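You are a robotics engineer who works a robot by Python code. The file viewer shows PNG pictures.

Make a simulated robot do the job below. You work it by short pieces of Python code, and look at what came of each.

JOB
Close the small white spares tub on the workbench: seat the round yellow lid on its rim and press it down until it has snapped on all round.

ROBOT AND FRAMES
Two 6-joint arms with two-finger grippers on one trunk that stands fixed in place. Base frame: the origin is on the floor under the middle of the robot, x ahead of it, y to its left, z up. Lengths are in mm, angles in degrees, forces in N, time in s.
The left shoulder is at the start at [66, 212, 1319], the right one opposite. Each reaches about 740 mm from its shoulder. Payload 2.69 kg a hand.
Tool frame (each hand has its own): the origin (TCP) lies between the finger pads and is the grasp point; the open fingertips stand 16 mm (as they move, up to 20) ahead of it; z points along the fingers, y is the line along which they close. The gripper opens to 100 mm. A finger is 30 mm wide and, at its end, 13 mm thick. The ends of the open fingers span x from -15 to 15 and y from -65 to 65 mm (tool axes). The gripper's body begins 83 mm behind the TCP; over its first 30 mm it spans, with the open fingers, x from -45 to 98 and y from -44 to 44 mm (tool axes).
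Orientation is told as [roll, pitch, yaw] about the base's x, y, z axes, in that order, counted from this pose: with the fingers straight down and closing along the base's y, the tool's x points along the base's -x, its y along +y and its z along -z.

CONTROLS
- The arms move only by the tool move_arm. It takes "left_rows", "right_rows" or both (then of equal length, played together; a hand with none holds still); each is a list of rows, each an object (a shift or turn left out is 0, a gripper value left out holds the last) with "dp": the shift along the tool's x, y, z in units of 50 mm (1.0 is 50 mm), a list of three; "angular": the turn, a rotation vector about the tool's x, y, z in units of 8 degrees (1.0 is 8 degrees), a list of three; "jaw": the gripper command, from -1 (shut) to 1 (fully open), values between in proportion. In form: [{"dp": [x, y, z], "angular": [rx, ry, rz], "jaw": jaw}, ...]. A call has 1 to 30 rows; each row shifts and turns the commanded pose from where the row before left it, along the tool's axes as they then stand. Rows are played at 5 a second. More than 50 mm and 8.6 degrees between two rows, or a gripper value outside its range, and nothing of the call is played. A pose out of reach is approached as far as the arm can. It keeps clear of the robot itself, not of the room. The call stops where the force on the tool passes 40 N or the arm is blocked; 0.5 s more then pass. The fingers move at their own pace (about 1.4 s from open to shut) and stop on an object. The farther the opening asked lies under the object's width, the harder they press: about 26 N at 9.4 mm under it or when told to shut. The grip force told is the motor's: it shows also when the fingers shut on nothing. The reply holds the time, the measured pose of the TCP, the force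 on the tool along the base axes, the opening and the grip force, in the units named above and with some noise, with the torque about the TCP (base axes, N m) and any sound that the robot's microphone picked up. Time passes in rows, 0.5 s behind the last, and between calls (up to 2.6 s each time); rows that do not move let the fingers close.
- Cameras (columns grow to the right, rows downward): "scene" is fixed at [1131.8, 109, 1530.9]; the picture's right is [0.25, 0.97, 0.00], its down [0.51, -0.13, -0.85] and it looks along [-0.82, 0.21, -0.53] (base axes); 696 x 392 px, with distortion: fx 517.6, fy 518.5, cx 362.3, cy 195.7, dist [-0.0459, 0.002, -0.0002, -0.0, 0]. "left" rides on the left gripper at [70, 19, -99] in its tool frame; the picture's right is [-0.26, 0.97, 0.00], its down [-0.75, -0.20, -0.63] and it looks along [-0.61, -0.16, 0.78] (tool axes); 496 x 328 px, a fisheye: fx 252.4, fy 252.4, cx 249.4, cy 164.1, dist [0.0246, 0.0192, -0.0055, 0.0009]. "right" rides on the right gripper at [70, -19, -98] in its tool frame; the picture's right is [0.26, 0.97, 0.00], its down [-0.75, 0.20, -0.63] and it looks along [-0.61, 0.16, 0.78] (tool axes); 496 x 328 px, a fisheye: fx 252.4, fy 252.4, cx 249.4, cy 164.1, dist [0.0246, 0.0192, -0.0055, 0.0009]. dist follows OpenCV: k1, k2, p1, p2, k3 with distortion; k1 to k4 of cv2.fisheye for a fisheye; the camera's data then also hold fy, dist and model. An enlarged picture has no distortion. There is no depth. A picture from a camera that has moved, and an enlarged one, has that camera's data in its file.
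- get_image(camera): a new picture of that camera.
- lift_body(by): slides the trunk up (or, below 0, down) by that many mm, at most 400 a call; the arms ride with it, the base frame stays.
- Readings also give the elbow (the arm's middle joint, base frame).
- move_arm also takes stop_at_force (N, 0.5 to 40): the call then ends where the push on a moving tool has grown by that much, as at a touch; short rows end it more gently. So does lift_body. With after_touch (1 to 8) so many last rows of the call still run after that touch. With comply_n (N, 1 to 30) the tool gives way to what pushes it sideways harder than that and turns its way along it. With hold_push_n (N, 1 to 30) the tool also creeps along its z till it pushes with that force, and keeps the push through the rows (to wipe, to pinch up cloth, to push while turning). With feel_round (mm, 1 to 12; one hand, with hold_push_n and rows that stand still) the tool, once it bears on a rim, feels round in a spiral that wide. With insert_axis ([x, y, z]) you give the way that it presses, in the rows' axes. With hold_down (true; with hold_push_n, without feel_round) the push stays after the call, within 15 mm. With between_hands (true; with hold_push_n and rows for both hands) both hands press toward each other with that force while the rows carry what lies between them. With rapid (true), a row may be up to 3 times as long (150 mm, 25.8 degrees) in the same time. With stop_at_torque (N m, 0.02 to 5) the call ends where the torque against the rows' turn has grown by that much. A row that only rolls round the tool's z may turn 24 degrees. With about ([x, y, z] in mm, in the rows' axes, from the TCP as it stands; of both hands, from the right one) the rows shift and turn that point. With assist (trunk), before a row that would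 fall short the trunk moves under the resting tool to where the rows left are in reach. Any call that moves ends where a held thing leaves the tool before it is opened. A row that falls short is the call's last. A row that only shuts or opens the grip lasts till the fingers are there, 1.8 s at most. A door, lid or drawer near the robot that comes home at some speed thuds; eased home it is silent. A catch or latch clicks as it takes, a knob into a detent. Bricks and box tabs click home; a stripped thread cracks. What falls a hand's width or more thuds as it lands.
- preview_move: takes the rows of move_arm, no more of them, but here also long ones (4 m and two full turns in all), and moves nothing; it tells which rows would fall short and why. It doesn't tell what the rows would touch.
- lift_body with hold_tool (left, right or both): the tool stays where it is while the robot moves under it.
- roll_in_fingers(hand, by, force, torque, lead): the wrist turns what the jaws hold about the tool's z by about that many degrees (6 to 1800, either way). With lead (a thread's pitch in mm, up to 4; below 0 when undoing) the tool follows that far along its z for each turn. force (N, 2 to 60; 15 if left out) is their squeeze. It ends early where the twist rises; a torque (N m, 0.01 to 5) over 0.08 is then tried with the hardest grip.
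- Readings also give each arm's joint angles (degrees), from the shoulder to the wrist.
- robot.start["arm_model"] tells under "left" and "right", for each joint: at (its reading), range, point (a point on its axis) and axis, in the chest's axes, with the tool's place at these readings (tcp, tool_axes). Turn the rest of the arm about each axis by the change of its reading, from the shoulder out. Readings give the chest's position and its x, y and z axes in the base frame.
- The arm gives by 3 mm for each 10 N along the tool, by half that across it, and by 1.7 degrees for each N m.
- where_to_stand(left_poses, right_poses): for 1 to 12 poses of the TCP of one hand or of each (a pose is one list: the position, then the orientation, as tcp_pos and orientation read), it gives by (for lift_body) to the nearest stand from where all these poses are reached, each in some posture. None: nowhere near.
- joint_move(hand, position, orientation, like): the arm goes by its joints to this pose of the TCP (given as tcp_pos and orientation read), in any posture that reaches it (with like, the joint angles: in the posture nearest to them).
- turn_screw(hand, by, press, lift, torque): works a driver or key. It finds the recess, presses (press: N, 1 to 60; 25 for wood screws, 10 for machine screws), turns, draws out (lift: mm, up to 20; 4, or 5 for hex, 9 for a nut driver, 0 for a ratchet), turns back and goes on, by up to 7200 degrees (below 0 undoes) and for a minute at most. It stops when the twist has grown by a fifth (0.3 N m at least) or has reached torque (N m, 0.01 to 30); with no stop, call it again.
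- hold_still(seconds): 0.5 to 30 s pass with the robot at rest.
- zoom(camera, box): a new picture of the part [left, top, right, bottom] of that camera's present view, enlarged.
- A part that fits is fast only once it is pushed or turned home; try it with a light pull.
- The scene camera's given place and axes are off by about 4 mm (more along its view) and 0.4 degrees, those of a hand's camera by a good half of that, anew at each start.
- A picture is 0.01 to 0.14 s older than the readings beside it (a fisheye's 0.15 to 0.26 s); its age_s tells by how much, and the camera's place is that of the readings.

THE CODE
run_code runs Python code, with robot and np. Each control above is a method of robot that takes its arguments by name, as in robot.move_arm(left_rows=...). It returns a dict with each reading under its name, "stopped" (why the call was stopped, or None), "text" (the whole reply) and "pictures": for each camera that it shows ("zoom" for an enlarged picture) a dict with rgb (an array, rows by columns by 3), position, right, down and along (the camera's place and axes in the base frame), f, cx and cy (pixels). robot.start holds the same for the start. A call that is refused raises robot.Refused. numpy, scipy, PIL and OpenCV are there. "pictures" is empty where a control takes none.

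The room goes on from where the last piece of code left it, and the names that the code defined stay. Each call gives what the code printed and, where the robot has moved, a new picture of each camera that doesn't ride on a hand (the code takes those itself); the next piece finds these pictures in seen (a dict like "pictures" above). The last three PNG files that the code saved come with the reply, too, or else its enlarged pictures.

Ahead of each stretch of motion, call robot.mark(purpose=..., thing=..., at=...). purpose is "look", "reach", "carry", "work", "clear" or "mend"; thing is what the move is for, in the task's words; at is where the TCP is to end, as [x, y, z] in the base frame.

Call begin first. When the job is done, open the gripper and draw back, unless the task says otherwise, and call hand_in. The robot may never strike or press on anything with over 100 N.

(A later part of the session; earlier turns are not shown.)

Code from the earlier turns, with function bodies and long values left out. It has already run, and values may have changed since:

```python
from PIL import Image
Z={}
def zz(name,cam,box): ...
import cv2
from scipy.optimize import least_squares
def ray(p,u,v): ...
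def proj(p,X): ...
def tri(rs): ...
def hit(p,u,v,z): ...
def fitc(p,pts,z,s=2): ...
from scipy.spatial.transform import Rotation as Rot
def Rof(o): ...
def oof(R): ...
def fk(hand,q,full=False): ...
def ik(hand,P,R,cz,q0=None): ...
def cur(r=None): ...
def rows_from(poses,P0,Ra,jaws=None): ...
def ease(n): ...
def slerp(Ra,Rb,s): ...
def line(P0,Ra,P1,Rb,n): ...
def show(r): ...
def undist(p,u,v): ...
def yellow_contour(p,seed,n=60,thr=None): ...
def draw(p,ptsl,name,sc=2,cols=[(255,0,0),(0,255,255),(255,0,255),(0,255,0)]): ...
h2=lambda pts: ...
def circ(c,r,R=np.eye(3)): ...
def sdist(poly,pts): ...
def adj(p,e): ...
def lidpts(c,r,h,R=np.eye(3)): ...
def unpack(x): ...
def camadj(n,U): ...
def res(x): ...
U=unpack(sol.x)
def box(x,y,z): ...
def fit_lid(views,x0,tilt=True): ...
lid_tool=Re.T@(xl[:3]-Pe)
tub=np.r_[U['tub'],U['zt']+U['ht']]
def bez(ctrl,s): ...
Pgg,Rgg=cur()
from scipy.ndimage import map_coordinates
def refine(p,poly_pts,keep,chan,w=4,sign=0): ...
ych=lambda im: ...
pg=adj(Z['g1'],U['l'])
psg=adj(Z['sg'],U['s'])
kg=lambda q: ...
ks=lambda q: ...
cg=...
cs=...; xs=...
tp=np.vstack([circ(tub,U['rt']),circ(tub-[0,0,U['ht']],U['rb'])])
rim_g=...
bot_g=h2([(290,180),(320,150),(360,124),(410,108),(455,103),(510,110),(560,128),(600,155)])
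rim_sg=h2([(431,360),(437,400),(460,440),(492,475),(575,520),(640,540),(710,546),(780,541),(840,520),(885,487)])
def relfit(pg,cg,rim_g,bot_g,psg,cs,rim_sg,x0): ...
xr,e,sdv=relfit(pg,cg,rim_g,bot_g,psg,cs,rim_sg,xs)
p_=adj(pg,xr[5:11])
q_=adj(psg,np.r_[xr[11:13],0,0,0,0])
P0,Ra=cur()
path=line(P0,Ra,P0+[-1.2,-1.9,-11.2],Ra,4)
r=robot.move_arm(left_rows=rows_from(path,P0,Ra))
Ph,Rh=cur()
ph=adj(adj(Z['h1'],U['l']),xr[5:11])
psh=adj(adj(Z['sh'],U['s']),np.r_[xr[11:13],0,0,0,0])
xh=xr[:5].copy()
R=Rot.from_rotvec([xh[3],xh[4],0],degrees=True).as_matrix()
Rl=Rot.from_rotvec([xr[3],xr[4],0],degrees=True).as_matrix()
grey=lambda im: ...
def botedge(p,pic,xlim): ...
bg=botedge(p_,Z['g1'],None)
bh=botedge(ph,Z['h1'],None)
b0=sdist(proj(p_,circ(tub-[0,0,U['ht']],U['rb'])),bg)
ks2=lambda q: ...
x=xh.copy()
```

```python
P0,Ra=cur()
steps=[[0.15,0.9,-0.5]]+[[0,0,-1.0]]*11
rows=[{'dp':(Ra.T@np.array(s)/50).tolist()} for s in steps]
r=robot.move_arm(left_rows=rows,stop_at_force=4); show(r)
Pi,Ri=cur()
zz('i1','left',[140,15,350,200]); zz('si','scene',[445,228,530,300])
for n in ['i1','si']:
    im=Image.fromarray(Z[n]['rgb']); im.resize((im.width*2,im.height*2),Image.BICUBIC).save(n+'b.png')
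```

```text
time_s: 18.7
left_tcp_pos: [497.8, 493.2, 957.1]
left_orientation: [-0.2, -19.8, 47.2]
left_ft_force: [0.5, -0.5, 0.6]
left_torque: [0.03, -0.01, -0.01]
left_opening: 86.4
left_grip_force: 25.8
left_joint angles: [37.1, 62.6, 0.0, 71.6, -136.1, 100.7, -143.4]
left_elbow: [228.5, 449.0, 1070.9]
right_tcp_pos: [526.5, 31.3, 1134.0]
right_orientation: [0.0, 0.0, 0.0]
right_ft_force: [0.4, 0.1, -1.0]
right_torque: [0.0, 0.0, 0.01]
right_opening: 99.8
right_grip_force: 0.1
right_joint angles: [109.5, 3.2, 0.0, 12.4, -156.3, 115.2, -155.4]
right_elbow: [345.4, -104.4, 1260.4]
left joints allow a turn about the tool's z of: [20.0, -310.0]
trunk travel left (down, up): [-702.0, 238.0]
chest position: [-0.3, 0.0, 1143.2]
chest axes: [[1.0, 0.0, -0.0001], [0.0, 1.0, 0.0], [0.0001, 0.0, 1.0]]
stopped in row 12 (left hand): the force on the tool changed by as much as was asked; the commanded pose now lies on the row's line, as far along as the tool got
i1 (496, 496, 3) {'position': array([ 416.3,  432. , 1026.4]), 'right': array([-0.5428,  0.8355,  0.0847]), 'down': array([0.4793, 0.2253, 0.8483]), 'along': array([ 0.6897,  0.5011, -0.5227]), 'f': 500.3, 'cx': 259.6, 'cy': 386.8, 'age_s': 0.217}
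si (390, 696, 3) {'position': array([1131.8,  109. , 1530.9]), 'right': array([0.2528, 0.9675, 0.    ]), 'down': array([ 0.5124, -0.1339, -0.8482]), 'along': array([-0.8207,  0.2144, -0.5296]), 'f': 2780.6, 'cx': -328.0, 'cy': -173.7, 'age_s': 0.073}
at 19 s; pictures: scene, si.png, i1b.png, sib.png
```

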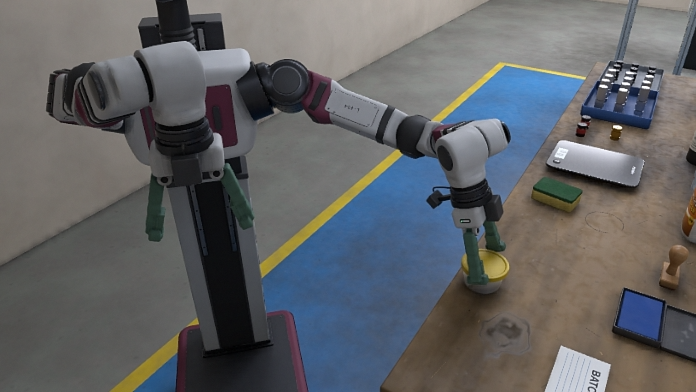

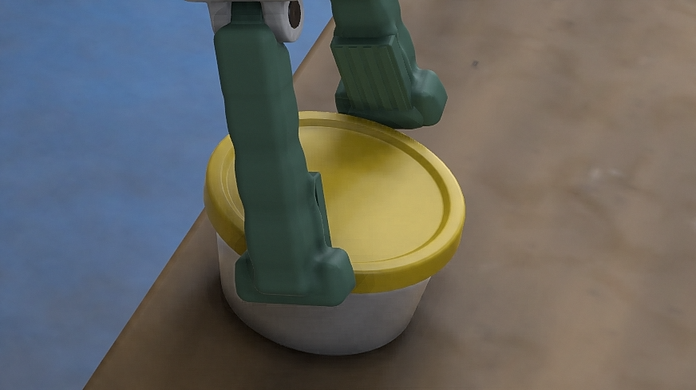

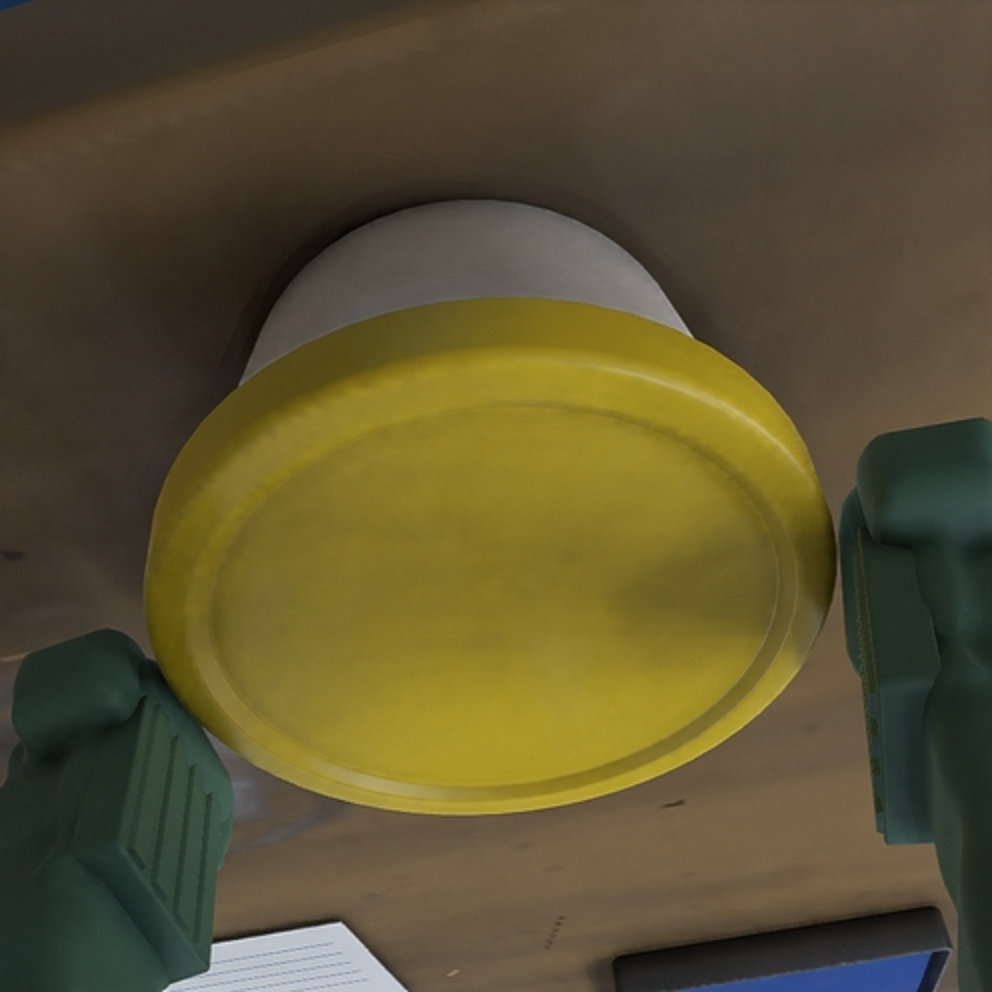

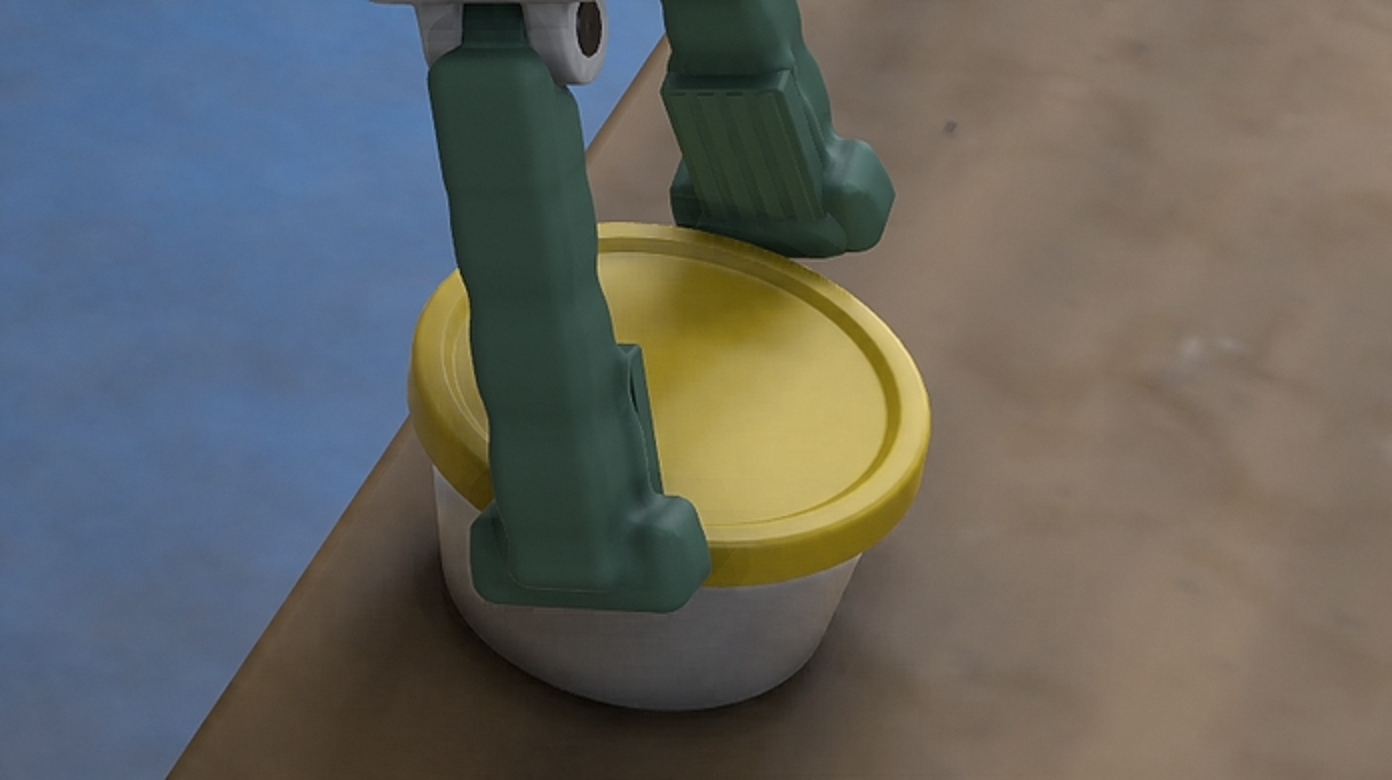

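```python
def lid_scene(pic,x0,keep,fixxy=False,w=6):
    q=adj(adj(pic,U['s']),np.r_[xr[11:13],0,0,0,0]); x=np.array(x0,float)
    for it in range(3):
        R=Rot.from_rotvec([x[3],x[4],0],degrees=True).as_matrix()
        c=refine(q,proj(q,lidpts(x[:3],U['rl'],U['hl'],R)),keep,ych,w=w)
        def f(x):
            R=Rot.from_rotvec([x[3],x[4],0],degrees=True).as_matrix()
            d=x[:3]-tub; los=(tub-q['position'])[:2]; los/=np.linalg.norm(los)
            return np.r_[sdist(proj(q,lidpts(x[:3],U['rl'],U['hl'],R)),c),d[:2]@los/0.05]
        s=least_squares(f,x,loss='soft_l1'); x=s.x
    return x,np.sqrt(np.mean(s.fun**2)),q,c
ks3=lambda q: not(222<q[0]<305 and q[1]<160) and not(232<q[0]<362 and q[1]>220)
xi,e,q,c=lid_scene(Z['si'],np.r_[tub-[0,0,5],0,0],ks3); print((xi[:3]-tub).round(2),xi[3:].round(2),e)
pi_=dict(p_);pi_['position']=p_['position']+(xi[:3]-xr[:3])
bi=botedge(pi_,Z['i1'],None)
def f(d):
    p=dict(p_);p['position']=p_['position']+d
    return np.r_[sdist(proj(q,lidpts(xr[:3]+d,U['rl'],U['hl'],Rl)),c),sdist(proj(p,circ(tub-[0,0,U['ht']],U['rb'])),bi)-b0.mean()]
s=least_squares(f,xi[:3]-xr[:3],loss='soft_l1'); print((xr[:3]+s.x-tub).round(2),np.sqrt(np.mean(s.fun**2)))
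for pitch in [0,-2,-3,-4,-5,-6]:
    for yaw in [33,40,47]:
        print(pitch,yaw,[round(ik('left',np.array([499,491,zz_]),Rof([0,pitch,yaw]),1143,[39,64,0,50,-135,102,-150])[1],1) for zz_ in (955,965,985)],end=' | ')
    print()
```

```text
[ 0.1   0.17 -5.1 ] [ 0.11 -0.28] 0.30305321268338337
[-0.1   0.3  -5.24] 0.29056778064783684
0 33 [np.float64(4.9), np.float64(5.2), np.float64(6.3)] | 0 40 [np.float64(0.0), np.float64(0.0), np.float64(0.0)] | 0 47 [np.float64(0.0), np.float64(0.0), np.float64(0.0)] | 
-2 33 [np.float64(0.0), np.float64(0.4), np.float64(1.4)] | -2 40 [np.float64(0.0), np.float64(0.0), np.float64(0.0)] | -2 47 [np.float64(0.0), np.float64(0.0), np.float64(0.0)] | 
-3 33 [np.float64(0.0), np.float64(0.0), np.float64(0.0)] | -3 40 [np.float64(0.0), np.float64(0.0), np.float64(0.0)] | -3 47 [np.float64(0.0), np.float64(0.0), np.float64(0.0)] | 
-4 33 [np.float64(0.0), np.float64(0.0), np.float64(0.0)] | -4 40 [np.float64(0.0), np.float64(0.0), np.float64(0.0)] | -4 47 [np.float64(0.0), np.float64(0.0), np.float64(0.0)] | 
-5 33 [np.float64(0.0), np.float64(0.0), np.float64(0.0)] | -5 40 [np.float64(0.0), np.float64(0.0), np.float64(0.0)] | -5 47 [np.float64(0.0), np.float64(0.0), np.float64(0.0)] | 
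-6 33 [np.float64(0.0), np.float64(0.0), np.float64(0.0)] | -6 40 [np.float64(0.0), np.float64(0.0), np.float64(0.0)] | -6 47 [np.float64(0.0), np.float64(0.0), np.float64(0.0)] |
at 19 s; pictures: none, as the robot has not moved
```

```python
Ls=tub+[0,0,-5.2]
Pm=Ls-Ri@lid_tool   # TCP as the lid in the hand implies it
print(Pm,Pi)
Pc2=Pm+Ri@[0,lid_tool[1],0]
fb=np.vstack([box((-17,17),(43,56),(5,17.5)),box((-17,17),(-43,-56),(5,17.5))])
draw(Z['si'],[proj(q,fb@Ri.T+Pc2)],'o1.png')
pp=dict(p_);pp['position']=p_['position']+s.x
draw(Z['i1'],[proj(pp,fb@Ri.T+Pc2)],'o2.png');
```

```text
[498.46779251 493.51189589 956.3675993 ] [497.8 493.2 957.1]
at 19 s; pictures: o1.png, o2.png
```

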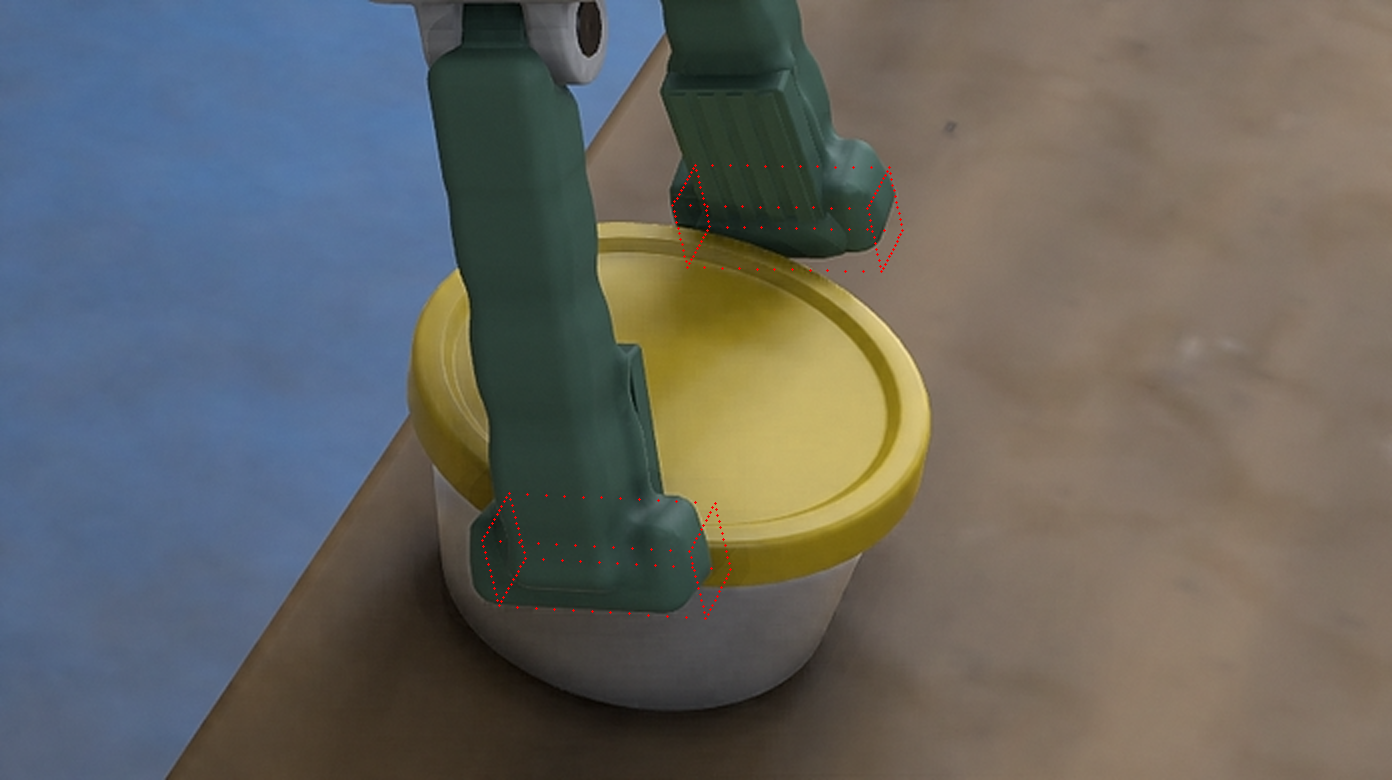

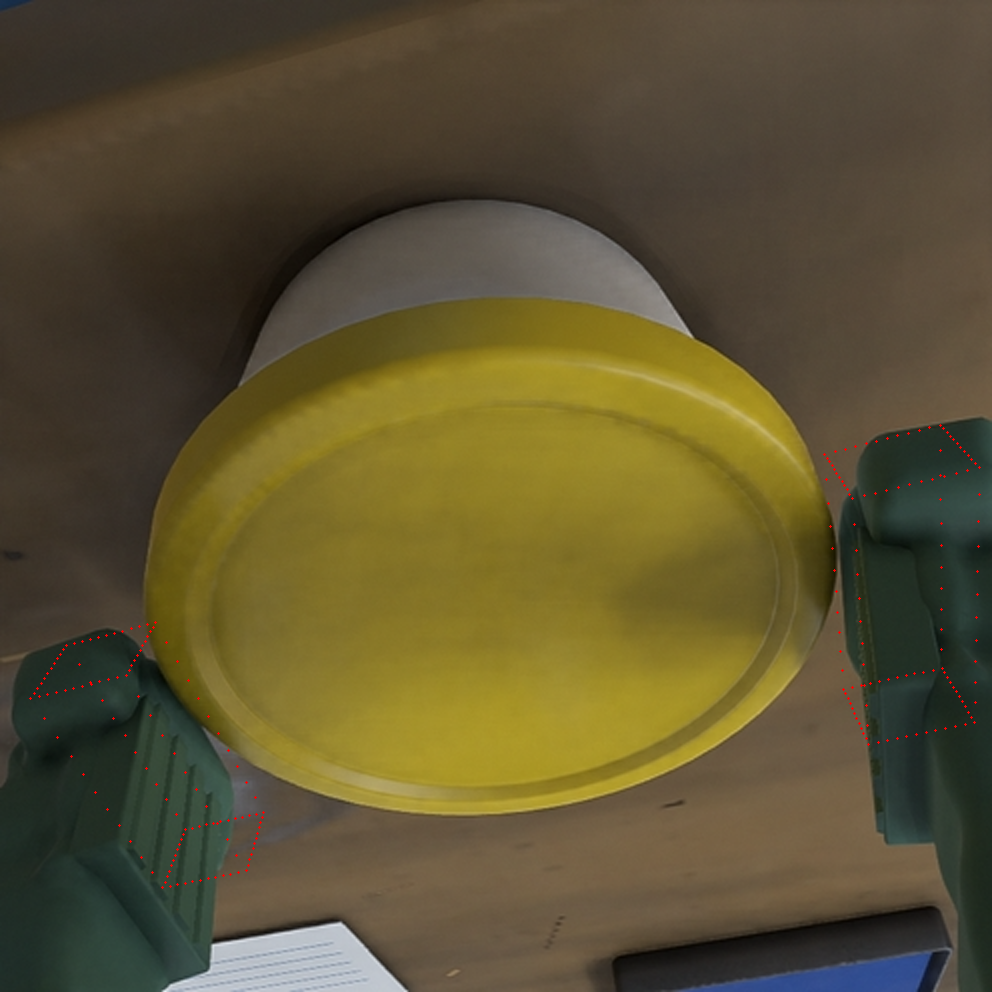

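```python
P0=(Pi+Pm)/2; Ra=Ri
C=P0+Ra@[5.8,0,19]+[0,0,8.3]; print(C)
Rp=Rof([0,-6,47])
Ptouch=C-Rp@[10,0,19]; print(Ptouch)
Pup=Ptouch+[0,0,4.0]
ctrl=[P0,P0+[0,0,16],Pup+[0,0,1.5],Pup]
path=[(P0,Ra)]+[(bez(ctrl,s),slerp(Ra,Rp,s)) for s in ease(7)]+[(Pup,Rp)]
jaws=[0.9]+[None]*5+[0.36]*3
rows=rows_from(path,P0,Ra,jaws); rows[0]={'jaw':0.9}; rows[-1]={'jaw':0.36}
for (P,R),j in zip(path,jaws): print((P+R@[10,0,18]-C).round(1),j)
pv=robot.preview_move(left_rows=rows+[{'dp':(Rp.T@np.array([0,0,-20])/50).tolist()}])['text']; print(pv)
if 'every row is in reach' in pv:
    robot.mark(purpose='reach',thing='round yellow lid',at=Ptouch.round().tolist())
    r=robot.move_arm(left_rows=rows); show(r)
    Pj,Rj=cur()
    zz('j1','left',[140,35,350,220]); zz('sj','scene',[445,228,530,300])
    for n in ['j1','sj']:
        im=Image.fromarray(Z[n]['rgb']); im.resize((im.width*2,im.height*2),Image.BICUBIC).save(n+'b.png')
```

```text
[498.84764559 494.029114   945.19249401]
[504.27579203 499.8500884  965.13369466]
[-2.9 -3.1 -8.8] 0.9
[-3.  -3.3 -6.5] None
[-3.  -3.2 -1.4] None
[-2.2 -2.3  3.2] None
[-0.9 -1.   5.2] None
[-0.  -0.1  5.4] None
[0.  0.  5.1] 0.36
[-0.1 -0.1  5. ] 0.36
[-0.1 -0.1  5. ] 0.36
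every row is in reach
time_s: 21.1
left_tcp_pos: [504.8, 499.1, 968.2]
left_orientation: [0.1, -6.1, 47.0]
left_ft_force: [-0.6, 0.8, 0.9]
left_torque: [-0.02, -0.02, 0.01]
left_opening: 67.6
left_grip_force: 0.1
left_joint angles: [51.3, 59.9, 0.0, 47.4, -140.3, 107.2, -157.0]
left_elbow: [266.3, 427.7, 1104.0]
right_tcp_pos: [526.7, 31.5, 1134.0]
right_orientation: [0.0, 0.0, 0.0]
right_ft_force: [-0.4, 0.1, 0.9]
right_torque: [-0.02, 0.02, -0.04]
right_opening: 99.8
right_grip_force: 0.0
right_joint angles: [109.5, 3.2, 0.0, 12.4, -156.3, 115.2, -155.4]
right_elbow: [345.4, -104.4, 1260.4]
left joints allow a turn about the tool's z of: [10.0, -330.0]
trunk travel left (down, up): [-702.0, 238.0]
chest position: [-0.1, 0.2, 1143.3]
chest axes: [[1.0, 0.0, -0.0002], [0.0, 1.0, -0.0002], [0.0002, 0.0002, 1.0]]
heard: snap
j1 (496, 496, 3) {'position': array([ 436.4,  452.5, 1059.5]), 'right': array([-0.5306,  0.8471,  0.0289]), 'down': array([0.6116, 0.3591, 0.705 ]), 'along': array([ 0.5868,  0.3918, -0.7087]), 'f': 516.4, 'cx': 259.4, 'cy': 339.3, 'age_s': 0.203}
sj (390, 696, 3) {'position': array([1131.8,  109. , 1530.9]), 'right': array([0.2528, 0.9675, 0.    ]), 'down': array([ 0.5124, -0.1339, -0.8482]), 'along': array([-0.8207,  0.2144, -0.5296]), 'f': 2780.6, 'cx': -328.0, 'cy': -173.7, 'age_s': 0.092}
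at 21 s; pictures: scene, sj.png, j1b.png, sjb.png
```

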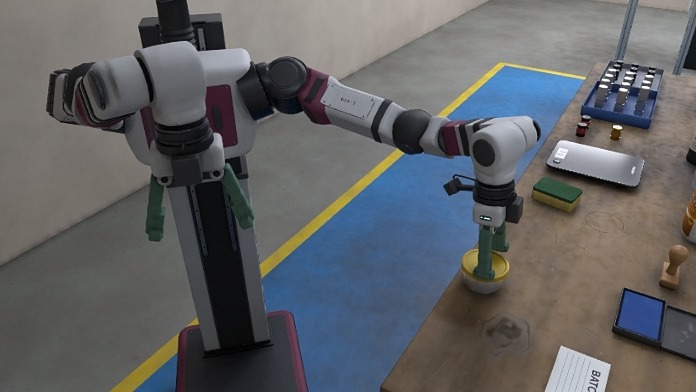

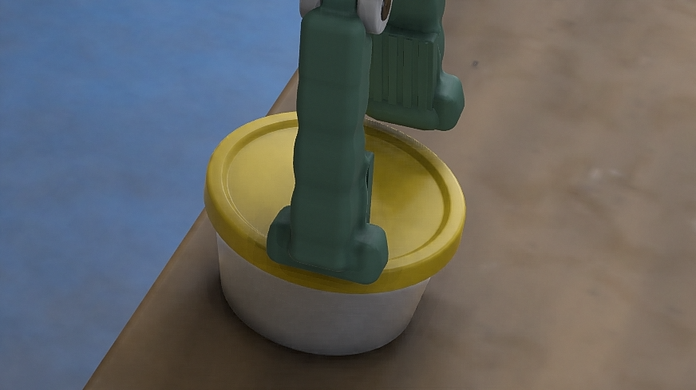

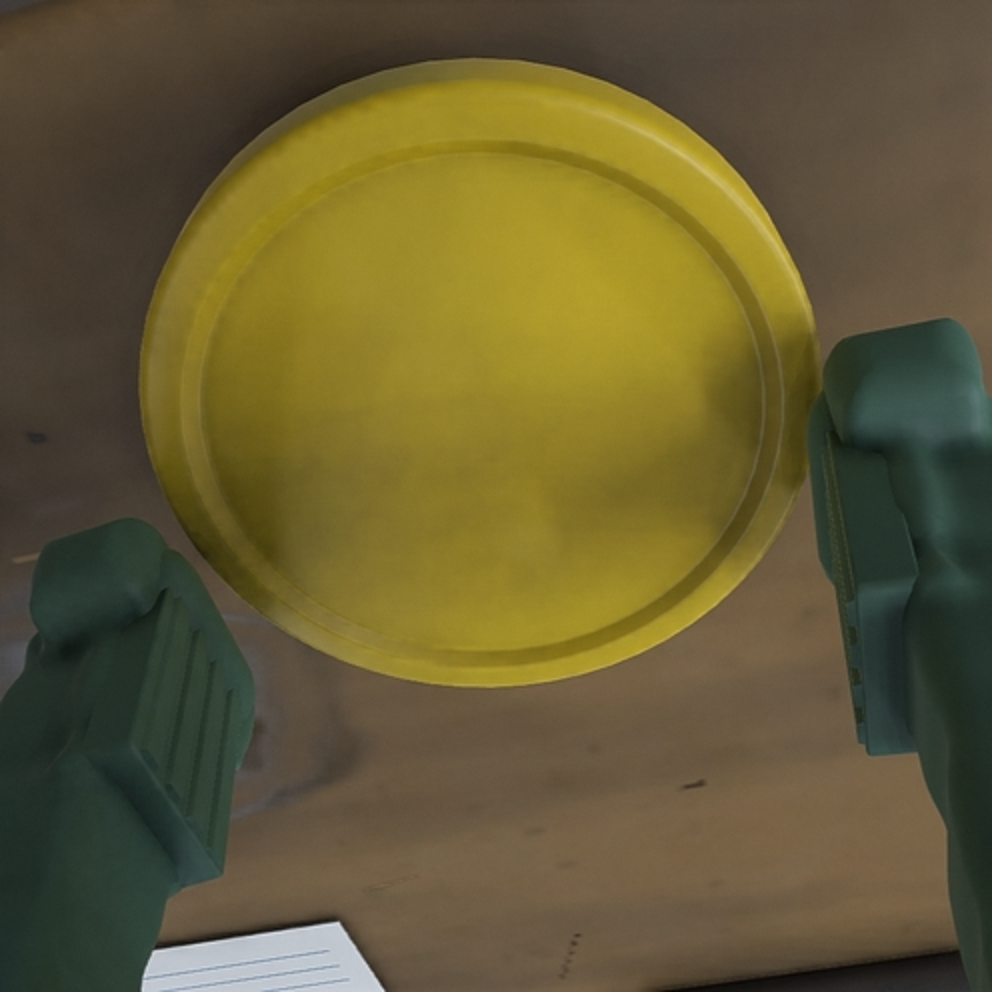

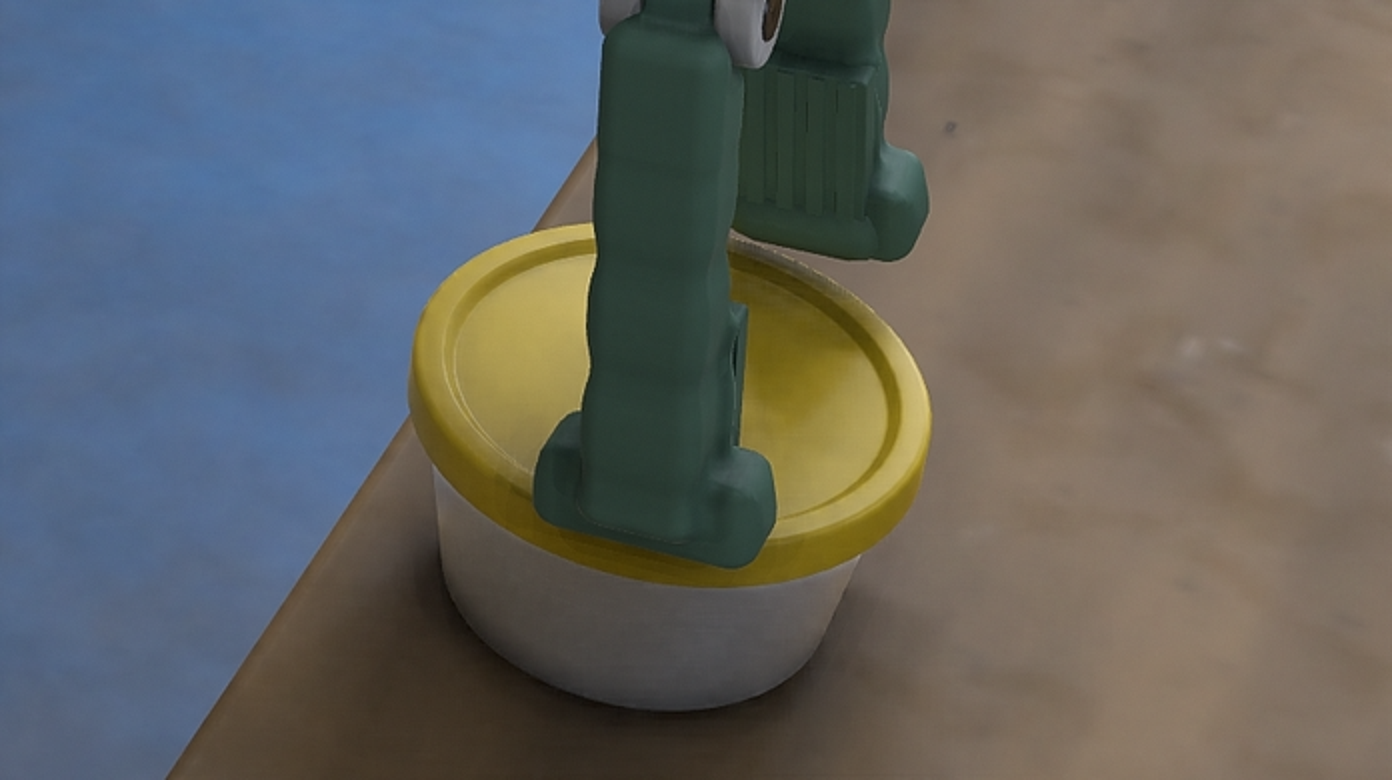

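```python
zz('j1','left',[140,35,350,220]); zz('sj','scene',[445,228,530,300])
ks4=lambda q: not(290<q[0]<440 and q[1]<160) and not(260<q[0]<392 and q[1]>220)
xj,e,q,c=lid_scene(Z['sj'],xi,ks4); print((xj[:3]-tub).round(2),xj[3:].round(2),e)
print((xi[:3]-tub).round(2),xi[3:].round(2))
Pc3=Pj+Rj@[2.3,-2.2,0]
fb=np.vstack([box((-15,15),(33,46),(7,19)),box((-15,15),(-33,-46),(7,19))])
draw(Z['sj'],[proj(q,fb@Rj.T+Pc3)],'o1.png')
pj=adj(Z['j1'],U['l'])
draw(Z['j1'],[proj(pj,fb@Rj.T+Pc3),proj(pj,lidpts(xj[:3],U['rl'],U['hl'])[360:])],'o2.png');
```

```text
j1 (496, 496, 3) {'position': array([ 436.4,  452.5, 1059.5]), 'right': array([-0.5306,  0.8471,  0.0289]), 'down': array([0.6116, 0.3591, 0.705 ]), 'along': array([ 0.5868,  0.3918, -0.7087]), 'f': 516.4, 'cx': 259.4, 'cy': 339.3, 'age_s': 0.203}
sj (390, 696, 3) {'position': array([1131.8,  109. , 1530.9]), 'right': array([0.2528, 0.9675, 0.    ]), 'down': array([ 0.5124, -0.1339, -0.8482]), 'along': array([-0.8207,  0.2144, -0.5296]), 'f': 2780.6, 'cx': -328.0, 'cy': -173.7, 'age_s': 0.092}
[ 0.16  0.28 -5.04] [ 0.39 -0.15] 0.4031201159837054
[ 0.1   0.17 -5.1 ] [ 0.11 -0.28]
at 21 s; pictures: sj.png, o1.png, o2.png
```

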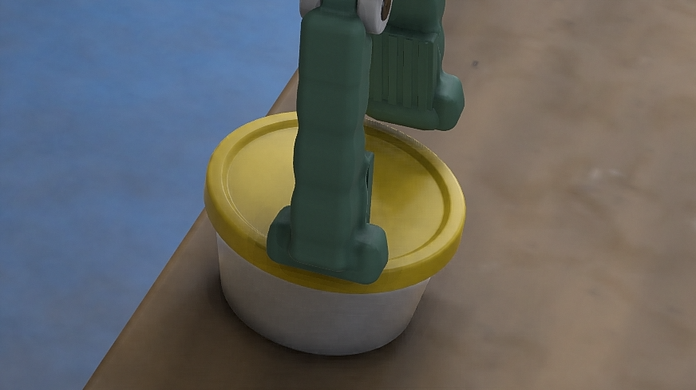

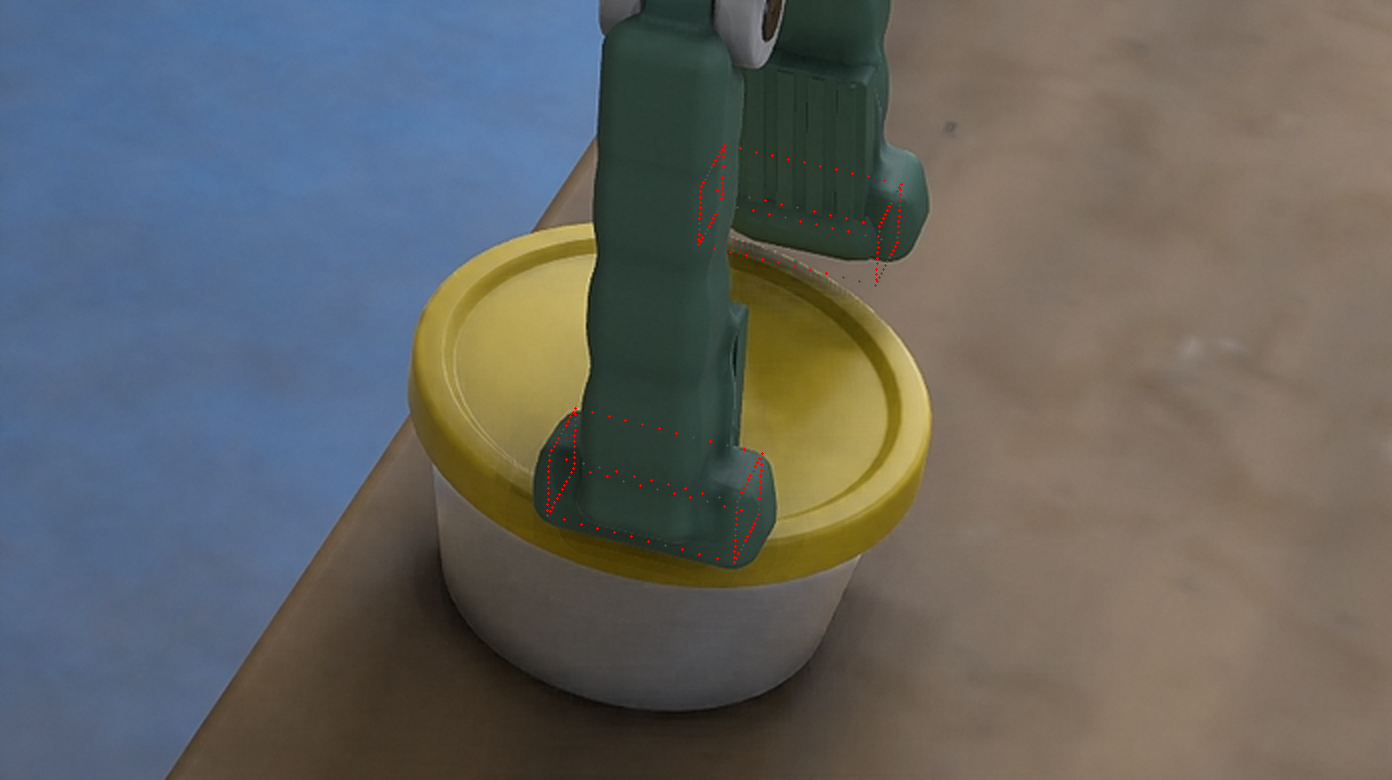

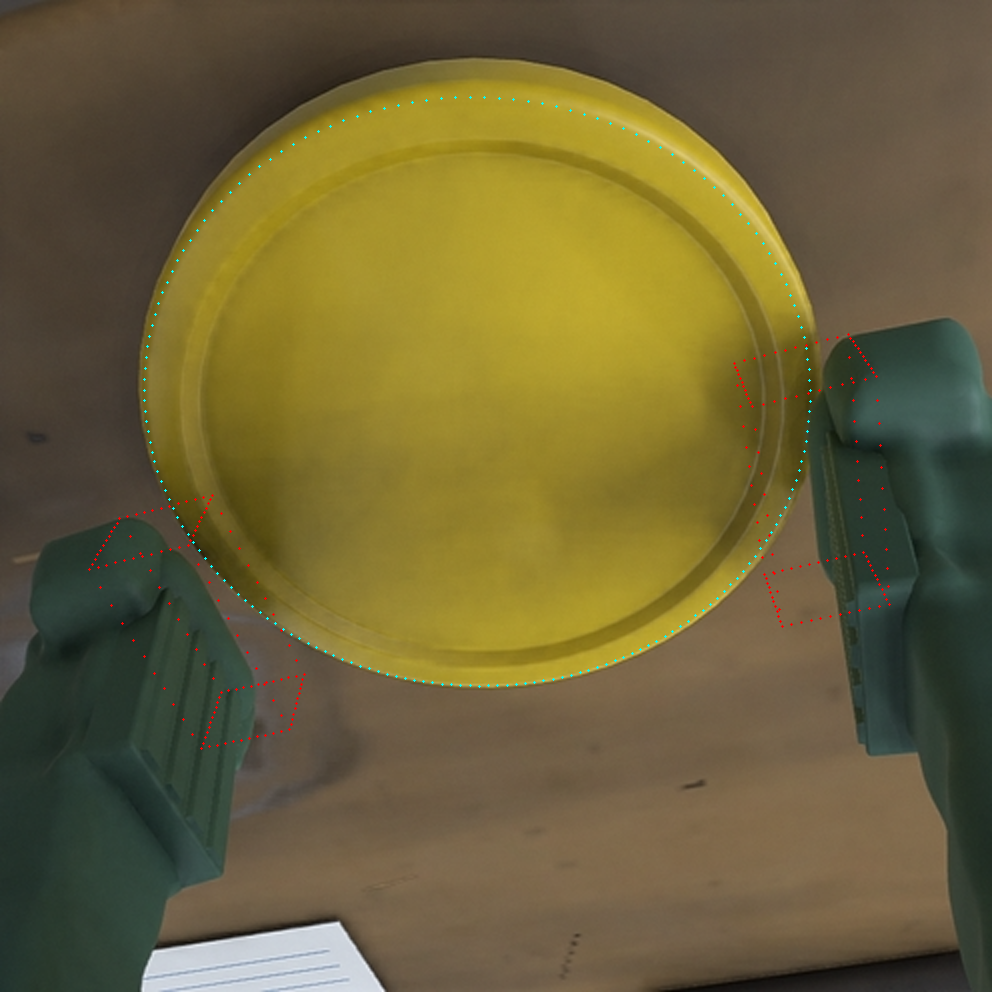

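```python
P0,Ra=cur()
robot.mark(purpose='work',thing='round yellow lid',at=(Ptouch-[0,0,1]).round().tolist())
ax=(Ra.T@np.array([0,0,-1.])).tolist()
try:
    r=robot.move_arm(left_rows=[{} for _ in range(12)],hold_push_n=28,insert_axis=ax)
except robot.Refused as e:
    print('refused',e); r=robot.move_arm(left_rows=[{} for _ in range(12)],hold_push_n=28)
show(r)
Pk,Rk=cur()
zz('k1','left',[140,35,350,220]); zz('sk','scene',[445,228,530,300])
for n in ['k1','sk']:
    im=Image.fromarray(Z[n]['rgb']); im.resize((im.width*2,im.height*2),Image.BICUBIC).save(n+'b.png')
xk,e,q,c=lid_scene(Z['sk'],xj,ks4); print((xk[:3]-tub).round(2),xk[3:].round(2),e)
```

```text
time_s: 23.7
left_tcp_pos: [504.2, 497.9, 965.5]
left_orientation: [-0.1, -7.1, 46.9]
left_ft_force: [3.0, 5.1, 27.1]
left_mean force: [2.83, 4.33, 22.53]
left_torque: [0.01, 0.12, 0.01]
left_opening: 67.6
left_grip_force: 0.2
left_joint angles: [50.5, 59.6, 0.0, 47.5, -140.2, 105.7, -156.9]
left_elbow: [269.0, 430.3, 1101.4]
right_tcp_pos: [521.8, 28.5, 1135.5]
right_orientation: [0.1, -0.2, 0.0]
right_ft_force: [-0.5, 0.4, -0.2]
right_mean force: [0.28, 0.19, 0.04]
right_torque: [0.03, 0.06, -0.02]
right_opening: 99.8
right_grip_force: 0.0
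right_joint angles: [109.4, 3.3, 0.0, 12.6, -156.3, 115.3, -155.3]
right_elbow: [342.0, -106.5, 1262.5]
left joints allow a turn about the tool's z of: [10.0, -330.0]
trunk travel left (down, up): [-702.0, 238.0]
chest position: [-2.5, -3.2, 1144.2]
chest axes: [[1.0, 0.0, 0.0033], [0.0, 1.0, 0.0028], [-0.0033, -0.0028, 1.0]]
k1 (496, 496, 3) {'position': array([ 434.7,  450.6, 1056. ]), 'right': array([-0.5306,  0.8471,  0.0306]), 'down': array([0.6008, 0.3504, 0.7186]), 'along': array([ 0.5979,  0.3998, -0.6948]), 'f': 516.4, 'cx': 259.4, 'cy': 339.3, 'age_s': 0.205}
sk (390, 696, 3) {'position': array([1131.8,  109. , 1530.9]), 'right': array([0.2528, 0.9675, 0.    ]), 'down': array([ 0.5124, -0.1339, -0.8482]), 'along': array([-0.8207,  0.2144, -0.5296]), 'f': 2780.6, 'cx': -328.0, 'cy': -173.7, 'age_s': 0.095}
[-0.37 -0.59 -5.28] [ 0.44 -0.27] 0.5798627379781752
at 24 s; pictures: scene, sk.png, k1b.png, skb.png
```

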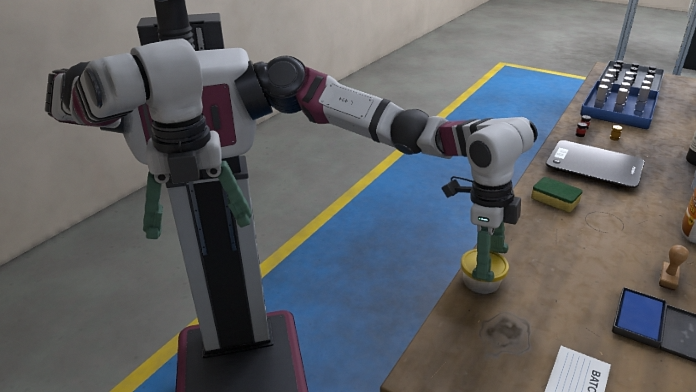

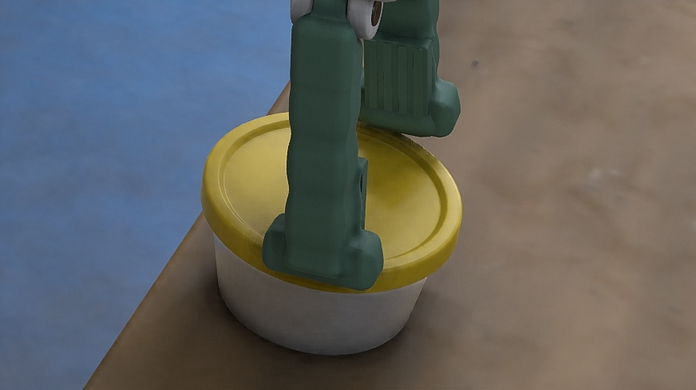

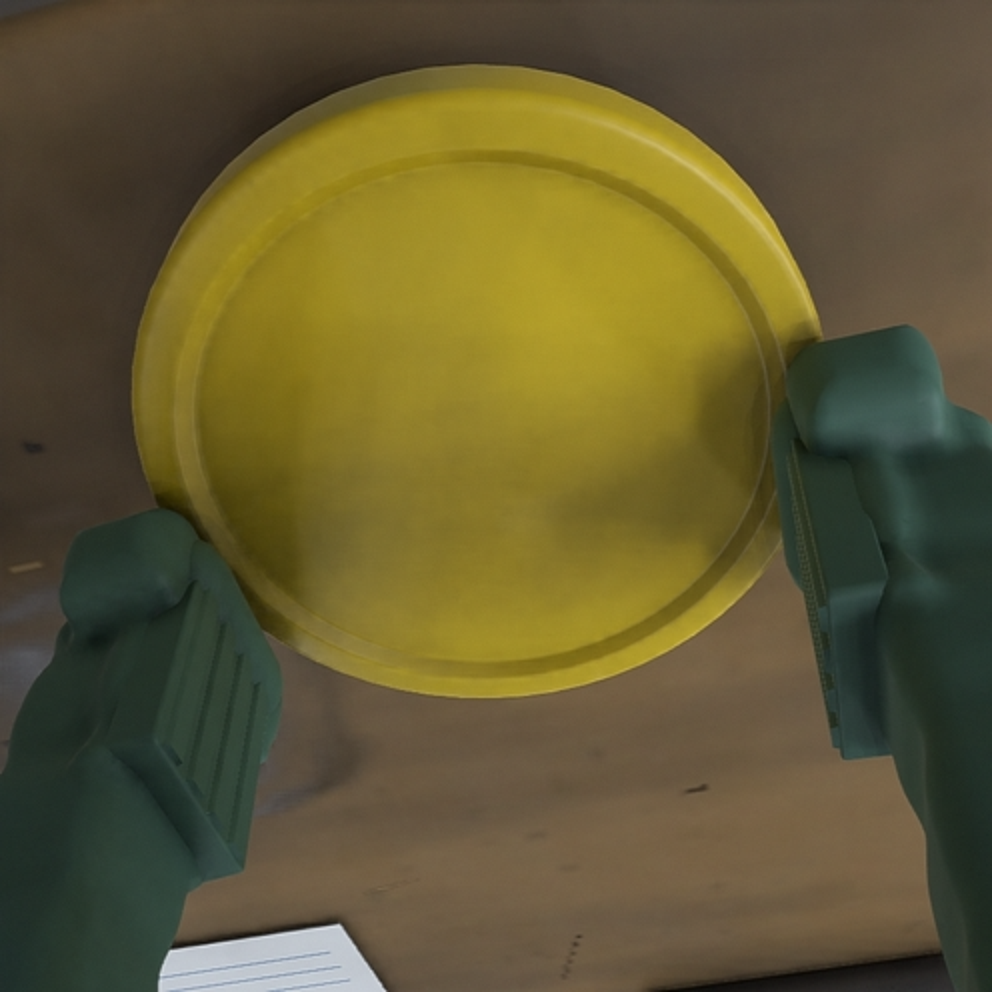

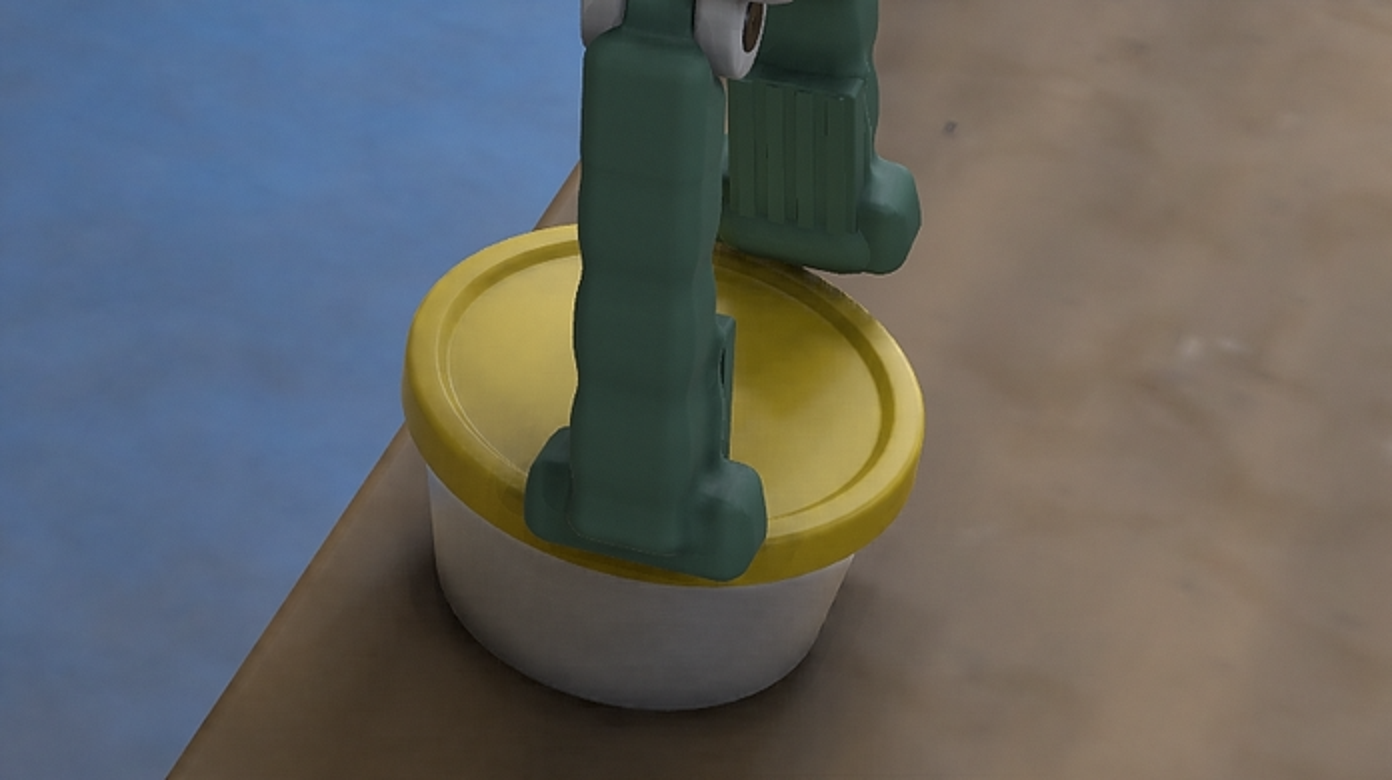

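```python
def edge_at(pic,pt,n,chan,w=5):
    im=cv2.GaussianBlur(chan(pic['rgb'].astype(np.float32)),(0,0),0.8)
    t=np.arange(-w,w+.01,.05); n=np.array(n,float);n/=np.linalg.norm(n); tt=np.array([-n[1],n[0]])
    v=np.mean([map_coordinates(im,[pt[1]+t*n[1]+k*tt[1],pt[0]+t*n[0]+k*tt[0]],order=3) for k in (-2,-1,0,1,2)],0)
    return t[np.argmax(np.abs(np.gradient(v)))]
pts={'lid left':((205,195),(-1,0),ych),'lid topleft':((250,123),(-.45,-.9),ych),'lid botleft':((225,240),(-.7,.7),ych),'lid right':((465,210),(1,0),ych),'lid bot':((400,289),(.25,1),ych),'lid botright':((445,266),(.7,.7),ych),'lid topright':((445,166),(.75,-.65),ych),'tub bot':((340,354),(0,1),lambda im:im[...,2]),'tub left':((219,265),(-1,0),lambda im:im[...,2]),'tub right':((421,300),(1,.35),lambda im:im[...,2])}
for k,(pt,n,ch) in pts.items(): print(k,[round(edge_at(Z[m],pt,n,ch),2) for m in ('si','sj','sk')])
# two-camera tilt, unloaded (j) and loaded (k)
for hn,sn,keep in [('j1','sj',lambda q: not(q[0]>395 and 170<q[1]<260)),('k1','sk',lambda q: not(q[0]>380 and 155<q[1]<290) and not(q[0]<145 and q[1]>240))]:
    ph_=adj(Z[hn],U['l']); x=xj.copy()
    for it in range(3):
        R=Rot.from_rotvec([x[3],x[4],0],degrees=True).as_matrix()
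        c_=refine(ph_,proj(ph_,lidpts(x[:3],U['rl'],U['hl'],R)),keep,ych,w=9)
        x,e=fit_lid([(ph_,c_)],x)
    print(hn,(x[:3]-tub).round(2),x[3:].round(2),round(e,2))
zz('sk2','scene',[460,245,515,297])
im=Image.fromarray(Z['sk2']['rgb']); im.resize((im.width*2,im.height*2),Image.BICUBIC).save('sk2b.png')
zz('rk','right',[380,100,496,230])
```

```text
lid left [np.float64(1.95), np.float64(1.55), np.float64(4.85)]
lid topleft [np.float64(-1.75), np.float64(1.35), np.float64(2.4)]
lid botleft [np.float64(1.1), np.float64(1.1), np.float64(3.5)]
lid right [np.float64(-0.05), np.float64(0.45), np.float64(-2.95)]
lid bot [np.float64(-0.95), np.float64(-0.7), np.float64(-1.85)]
lid botright [np.float64(-1.05), np.float64(-0.75), np.float64(-3.35)]
lid topright [np.float64(1.15), np.float64(1.75), np.float64(-0.7)]
tub bot [np.float64(0.6), np.float64(0.8), np.float64(0.3)]
tub left [np.float64(-0.05), np.float64(-0.0), np.float64(2.9)]
tub right [np.float64(-1.55), np.float64(-1.55), np.float64(-4.5)]
j1 [-0.77  0.36 -4.08] [-0.19 -0.22] 1.91
k1 [-0.92 -0.42 -2.93] [-0.12 -0.55] 1.82
sk2 (390, 696, 3) {'position': array([1131.8,  109. , 1530.9]), 'right': array([0.2528, 0.9675, 0.    ]), 'down': array([ 0.5124, -0.1339, -0.8482]), 'along': array([-0.8207,  0.2144, -0.5296]), 'f': 3843.8, 'cx': -585.8, 'cy': -366.1, 'age_s': 0.095}
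rk (496, 496, 3) {'position': array([ 453.5,    9. , 1233.5]), 'right': array([-0.2575,  0.9662,  0.0019]), 'down': array([0.749 , 0.1983, 0.6321]), 'along': array([ 0.6104,  0.1643, -0.7749]), 'f': 575.6, 'cx': -324.8, 'cy': 244.5, 'age_s': 0.214}
at 24 s; pictures: sk2.png, sk2b.png, rk.png
```

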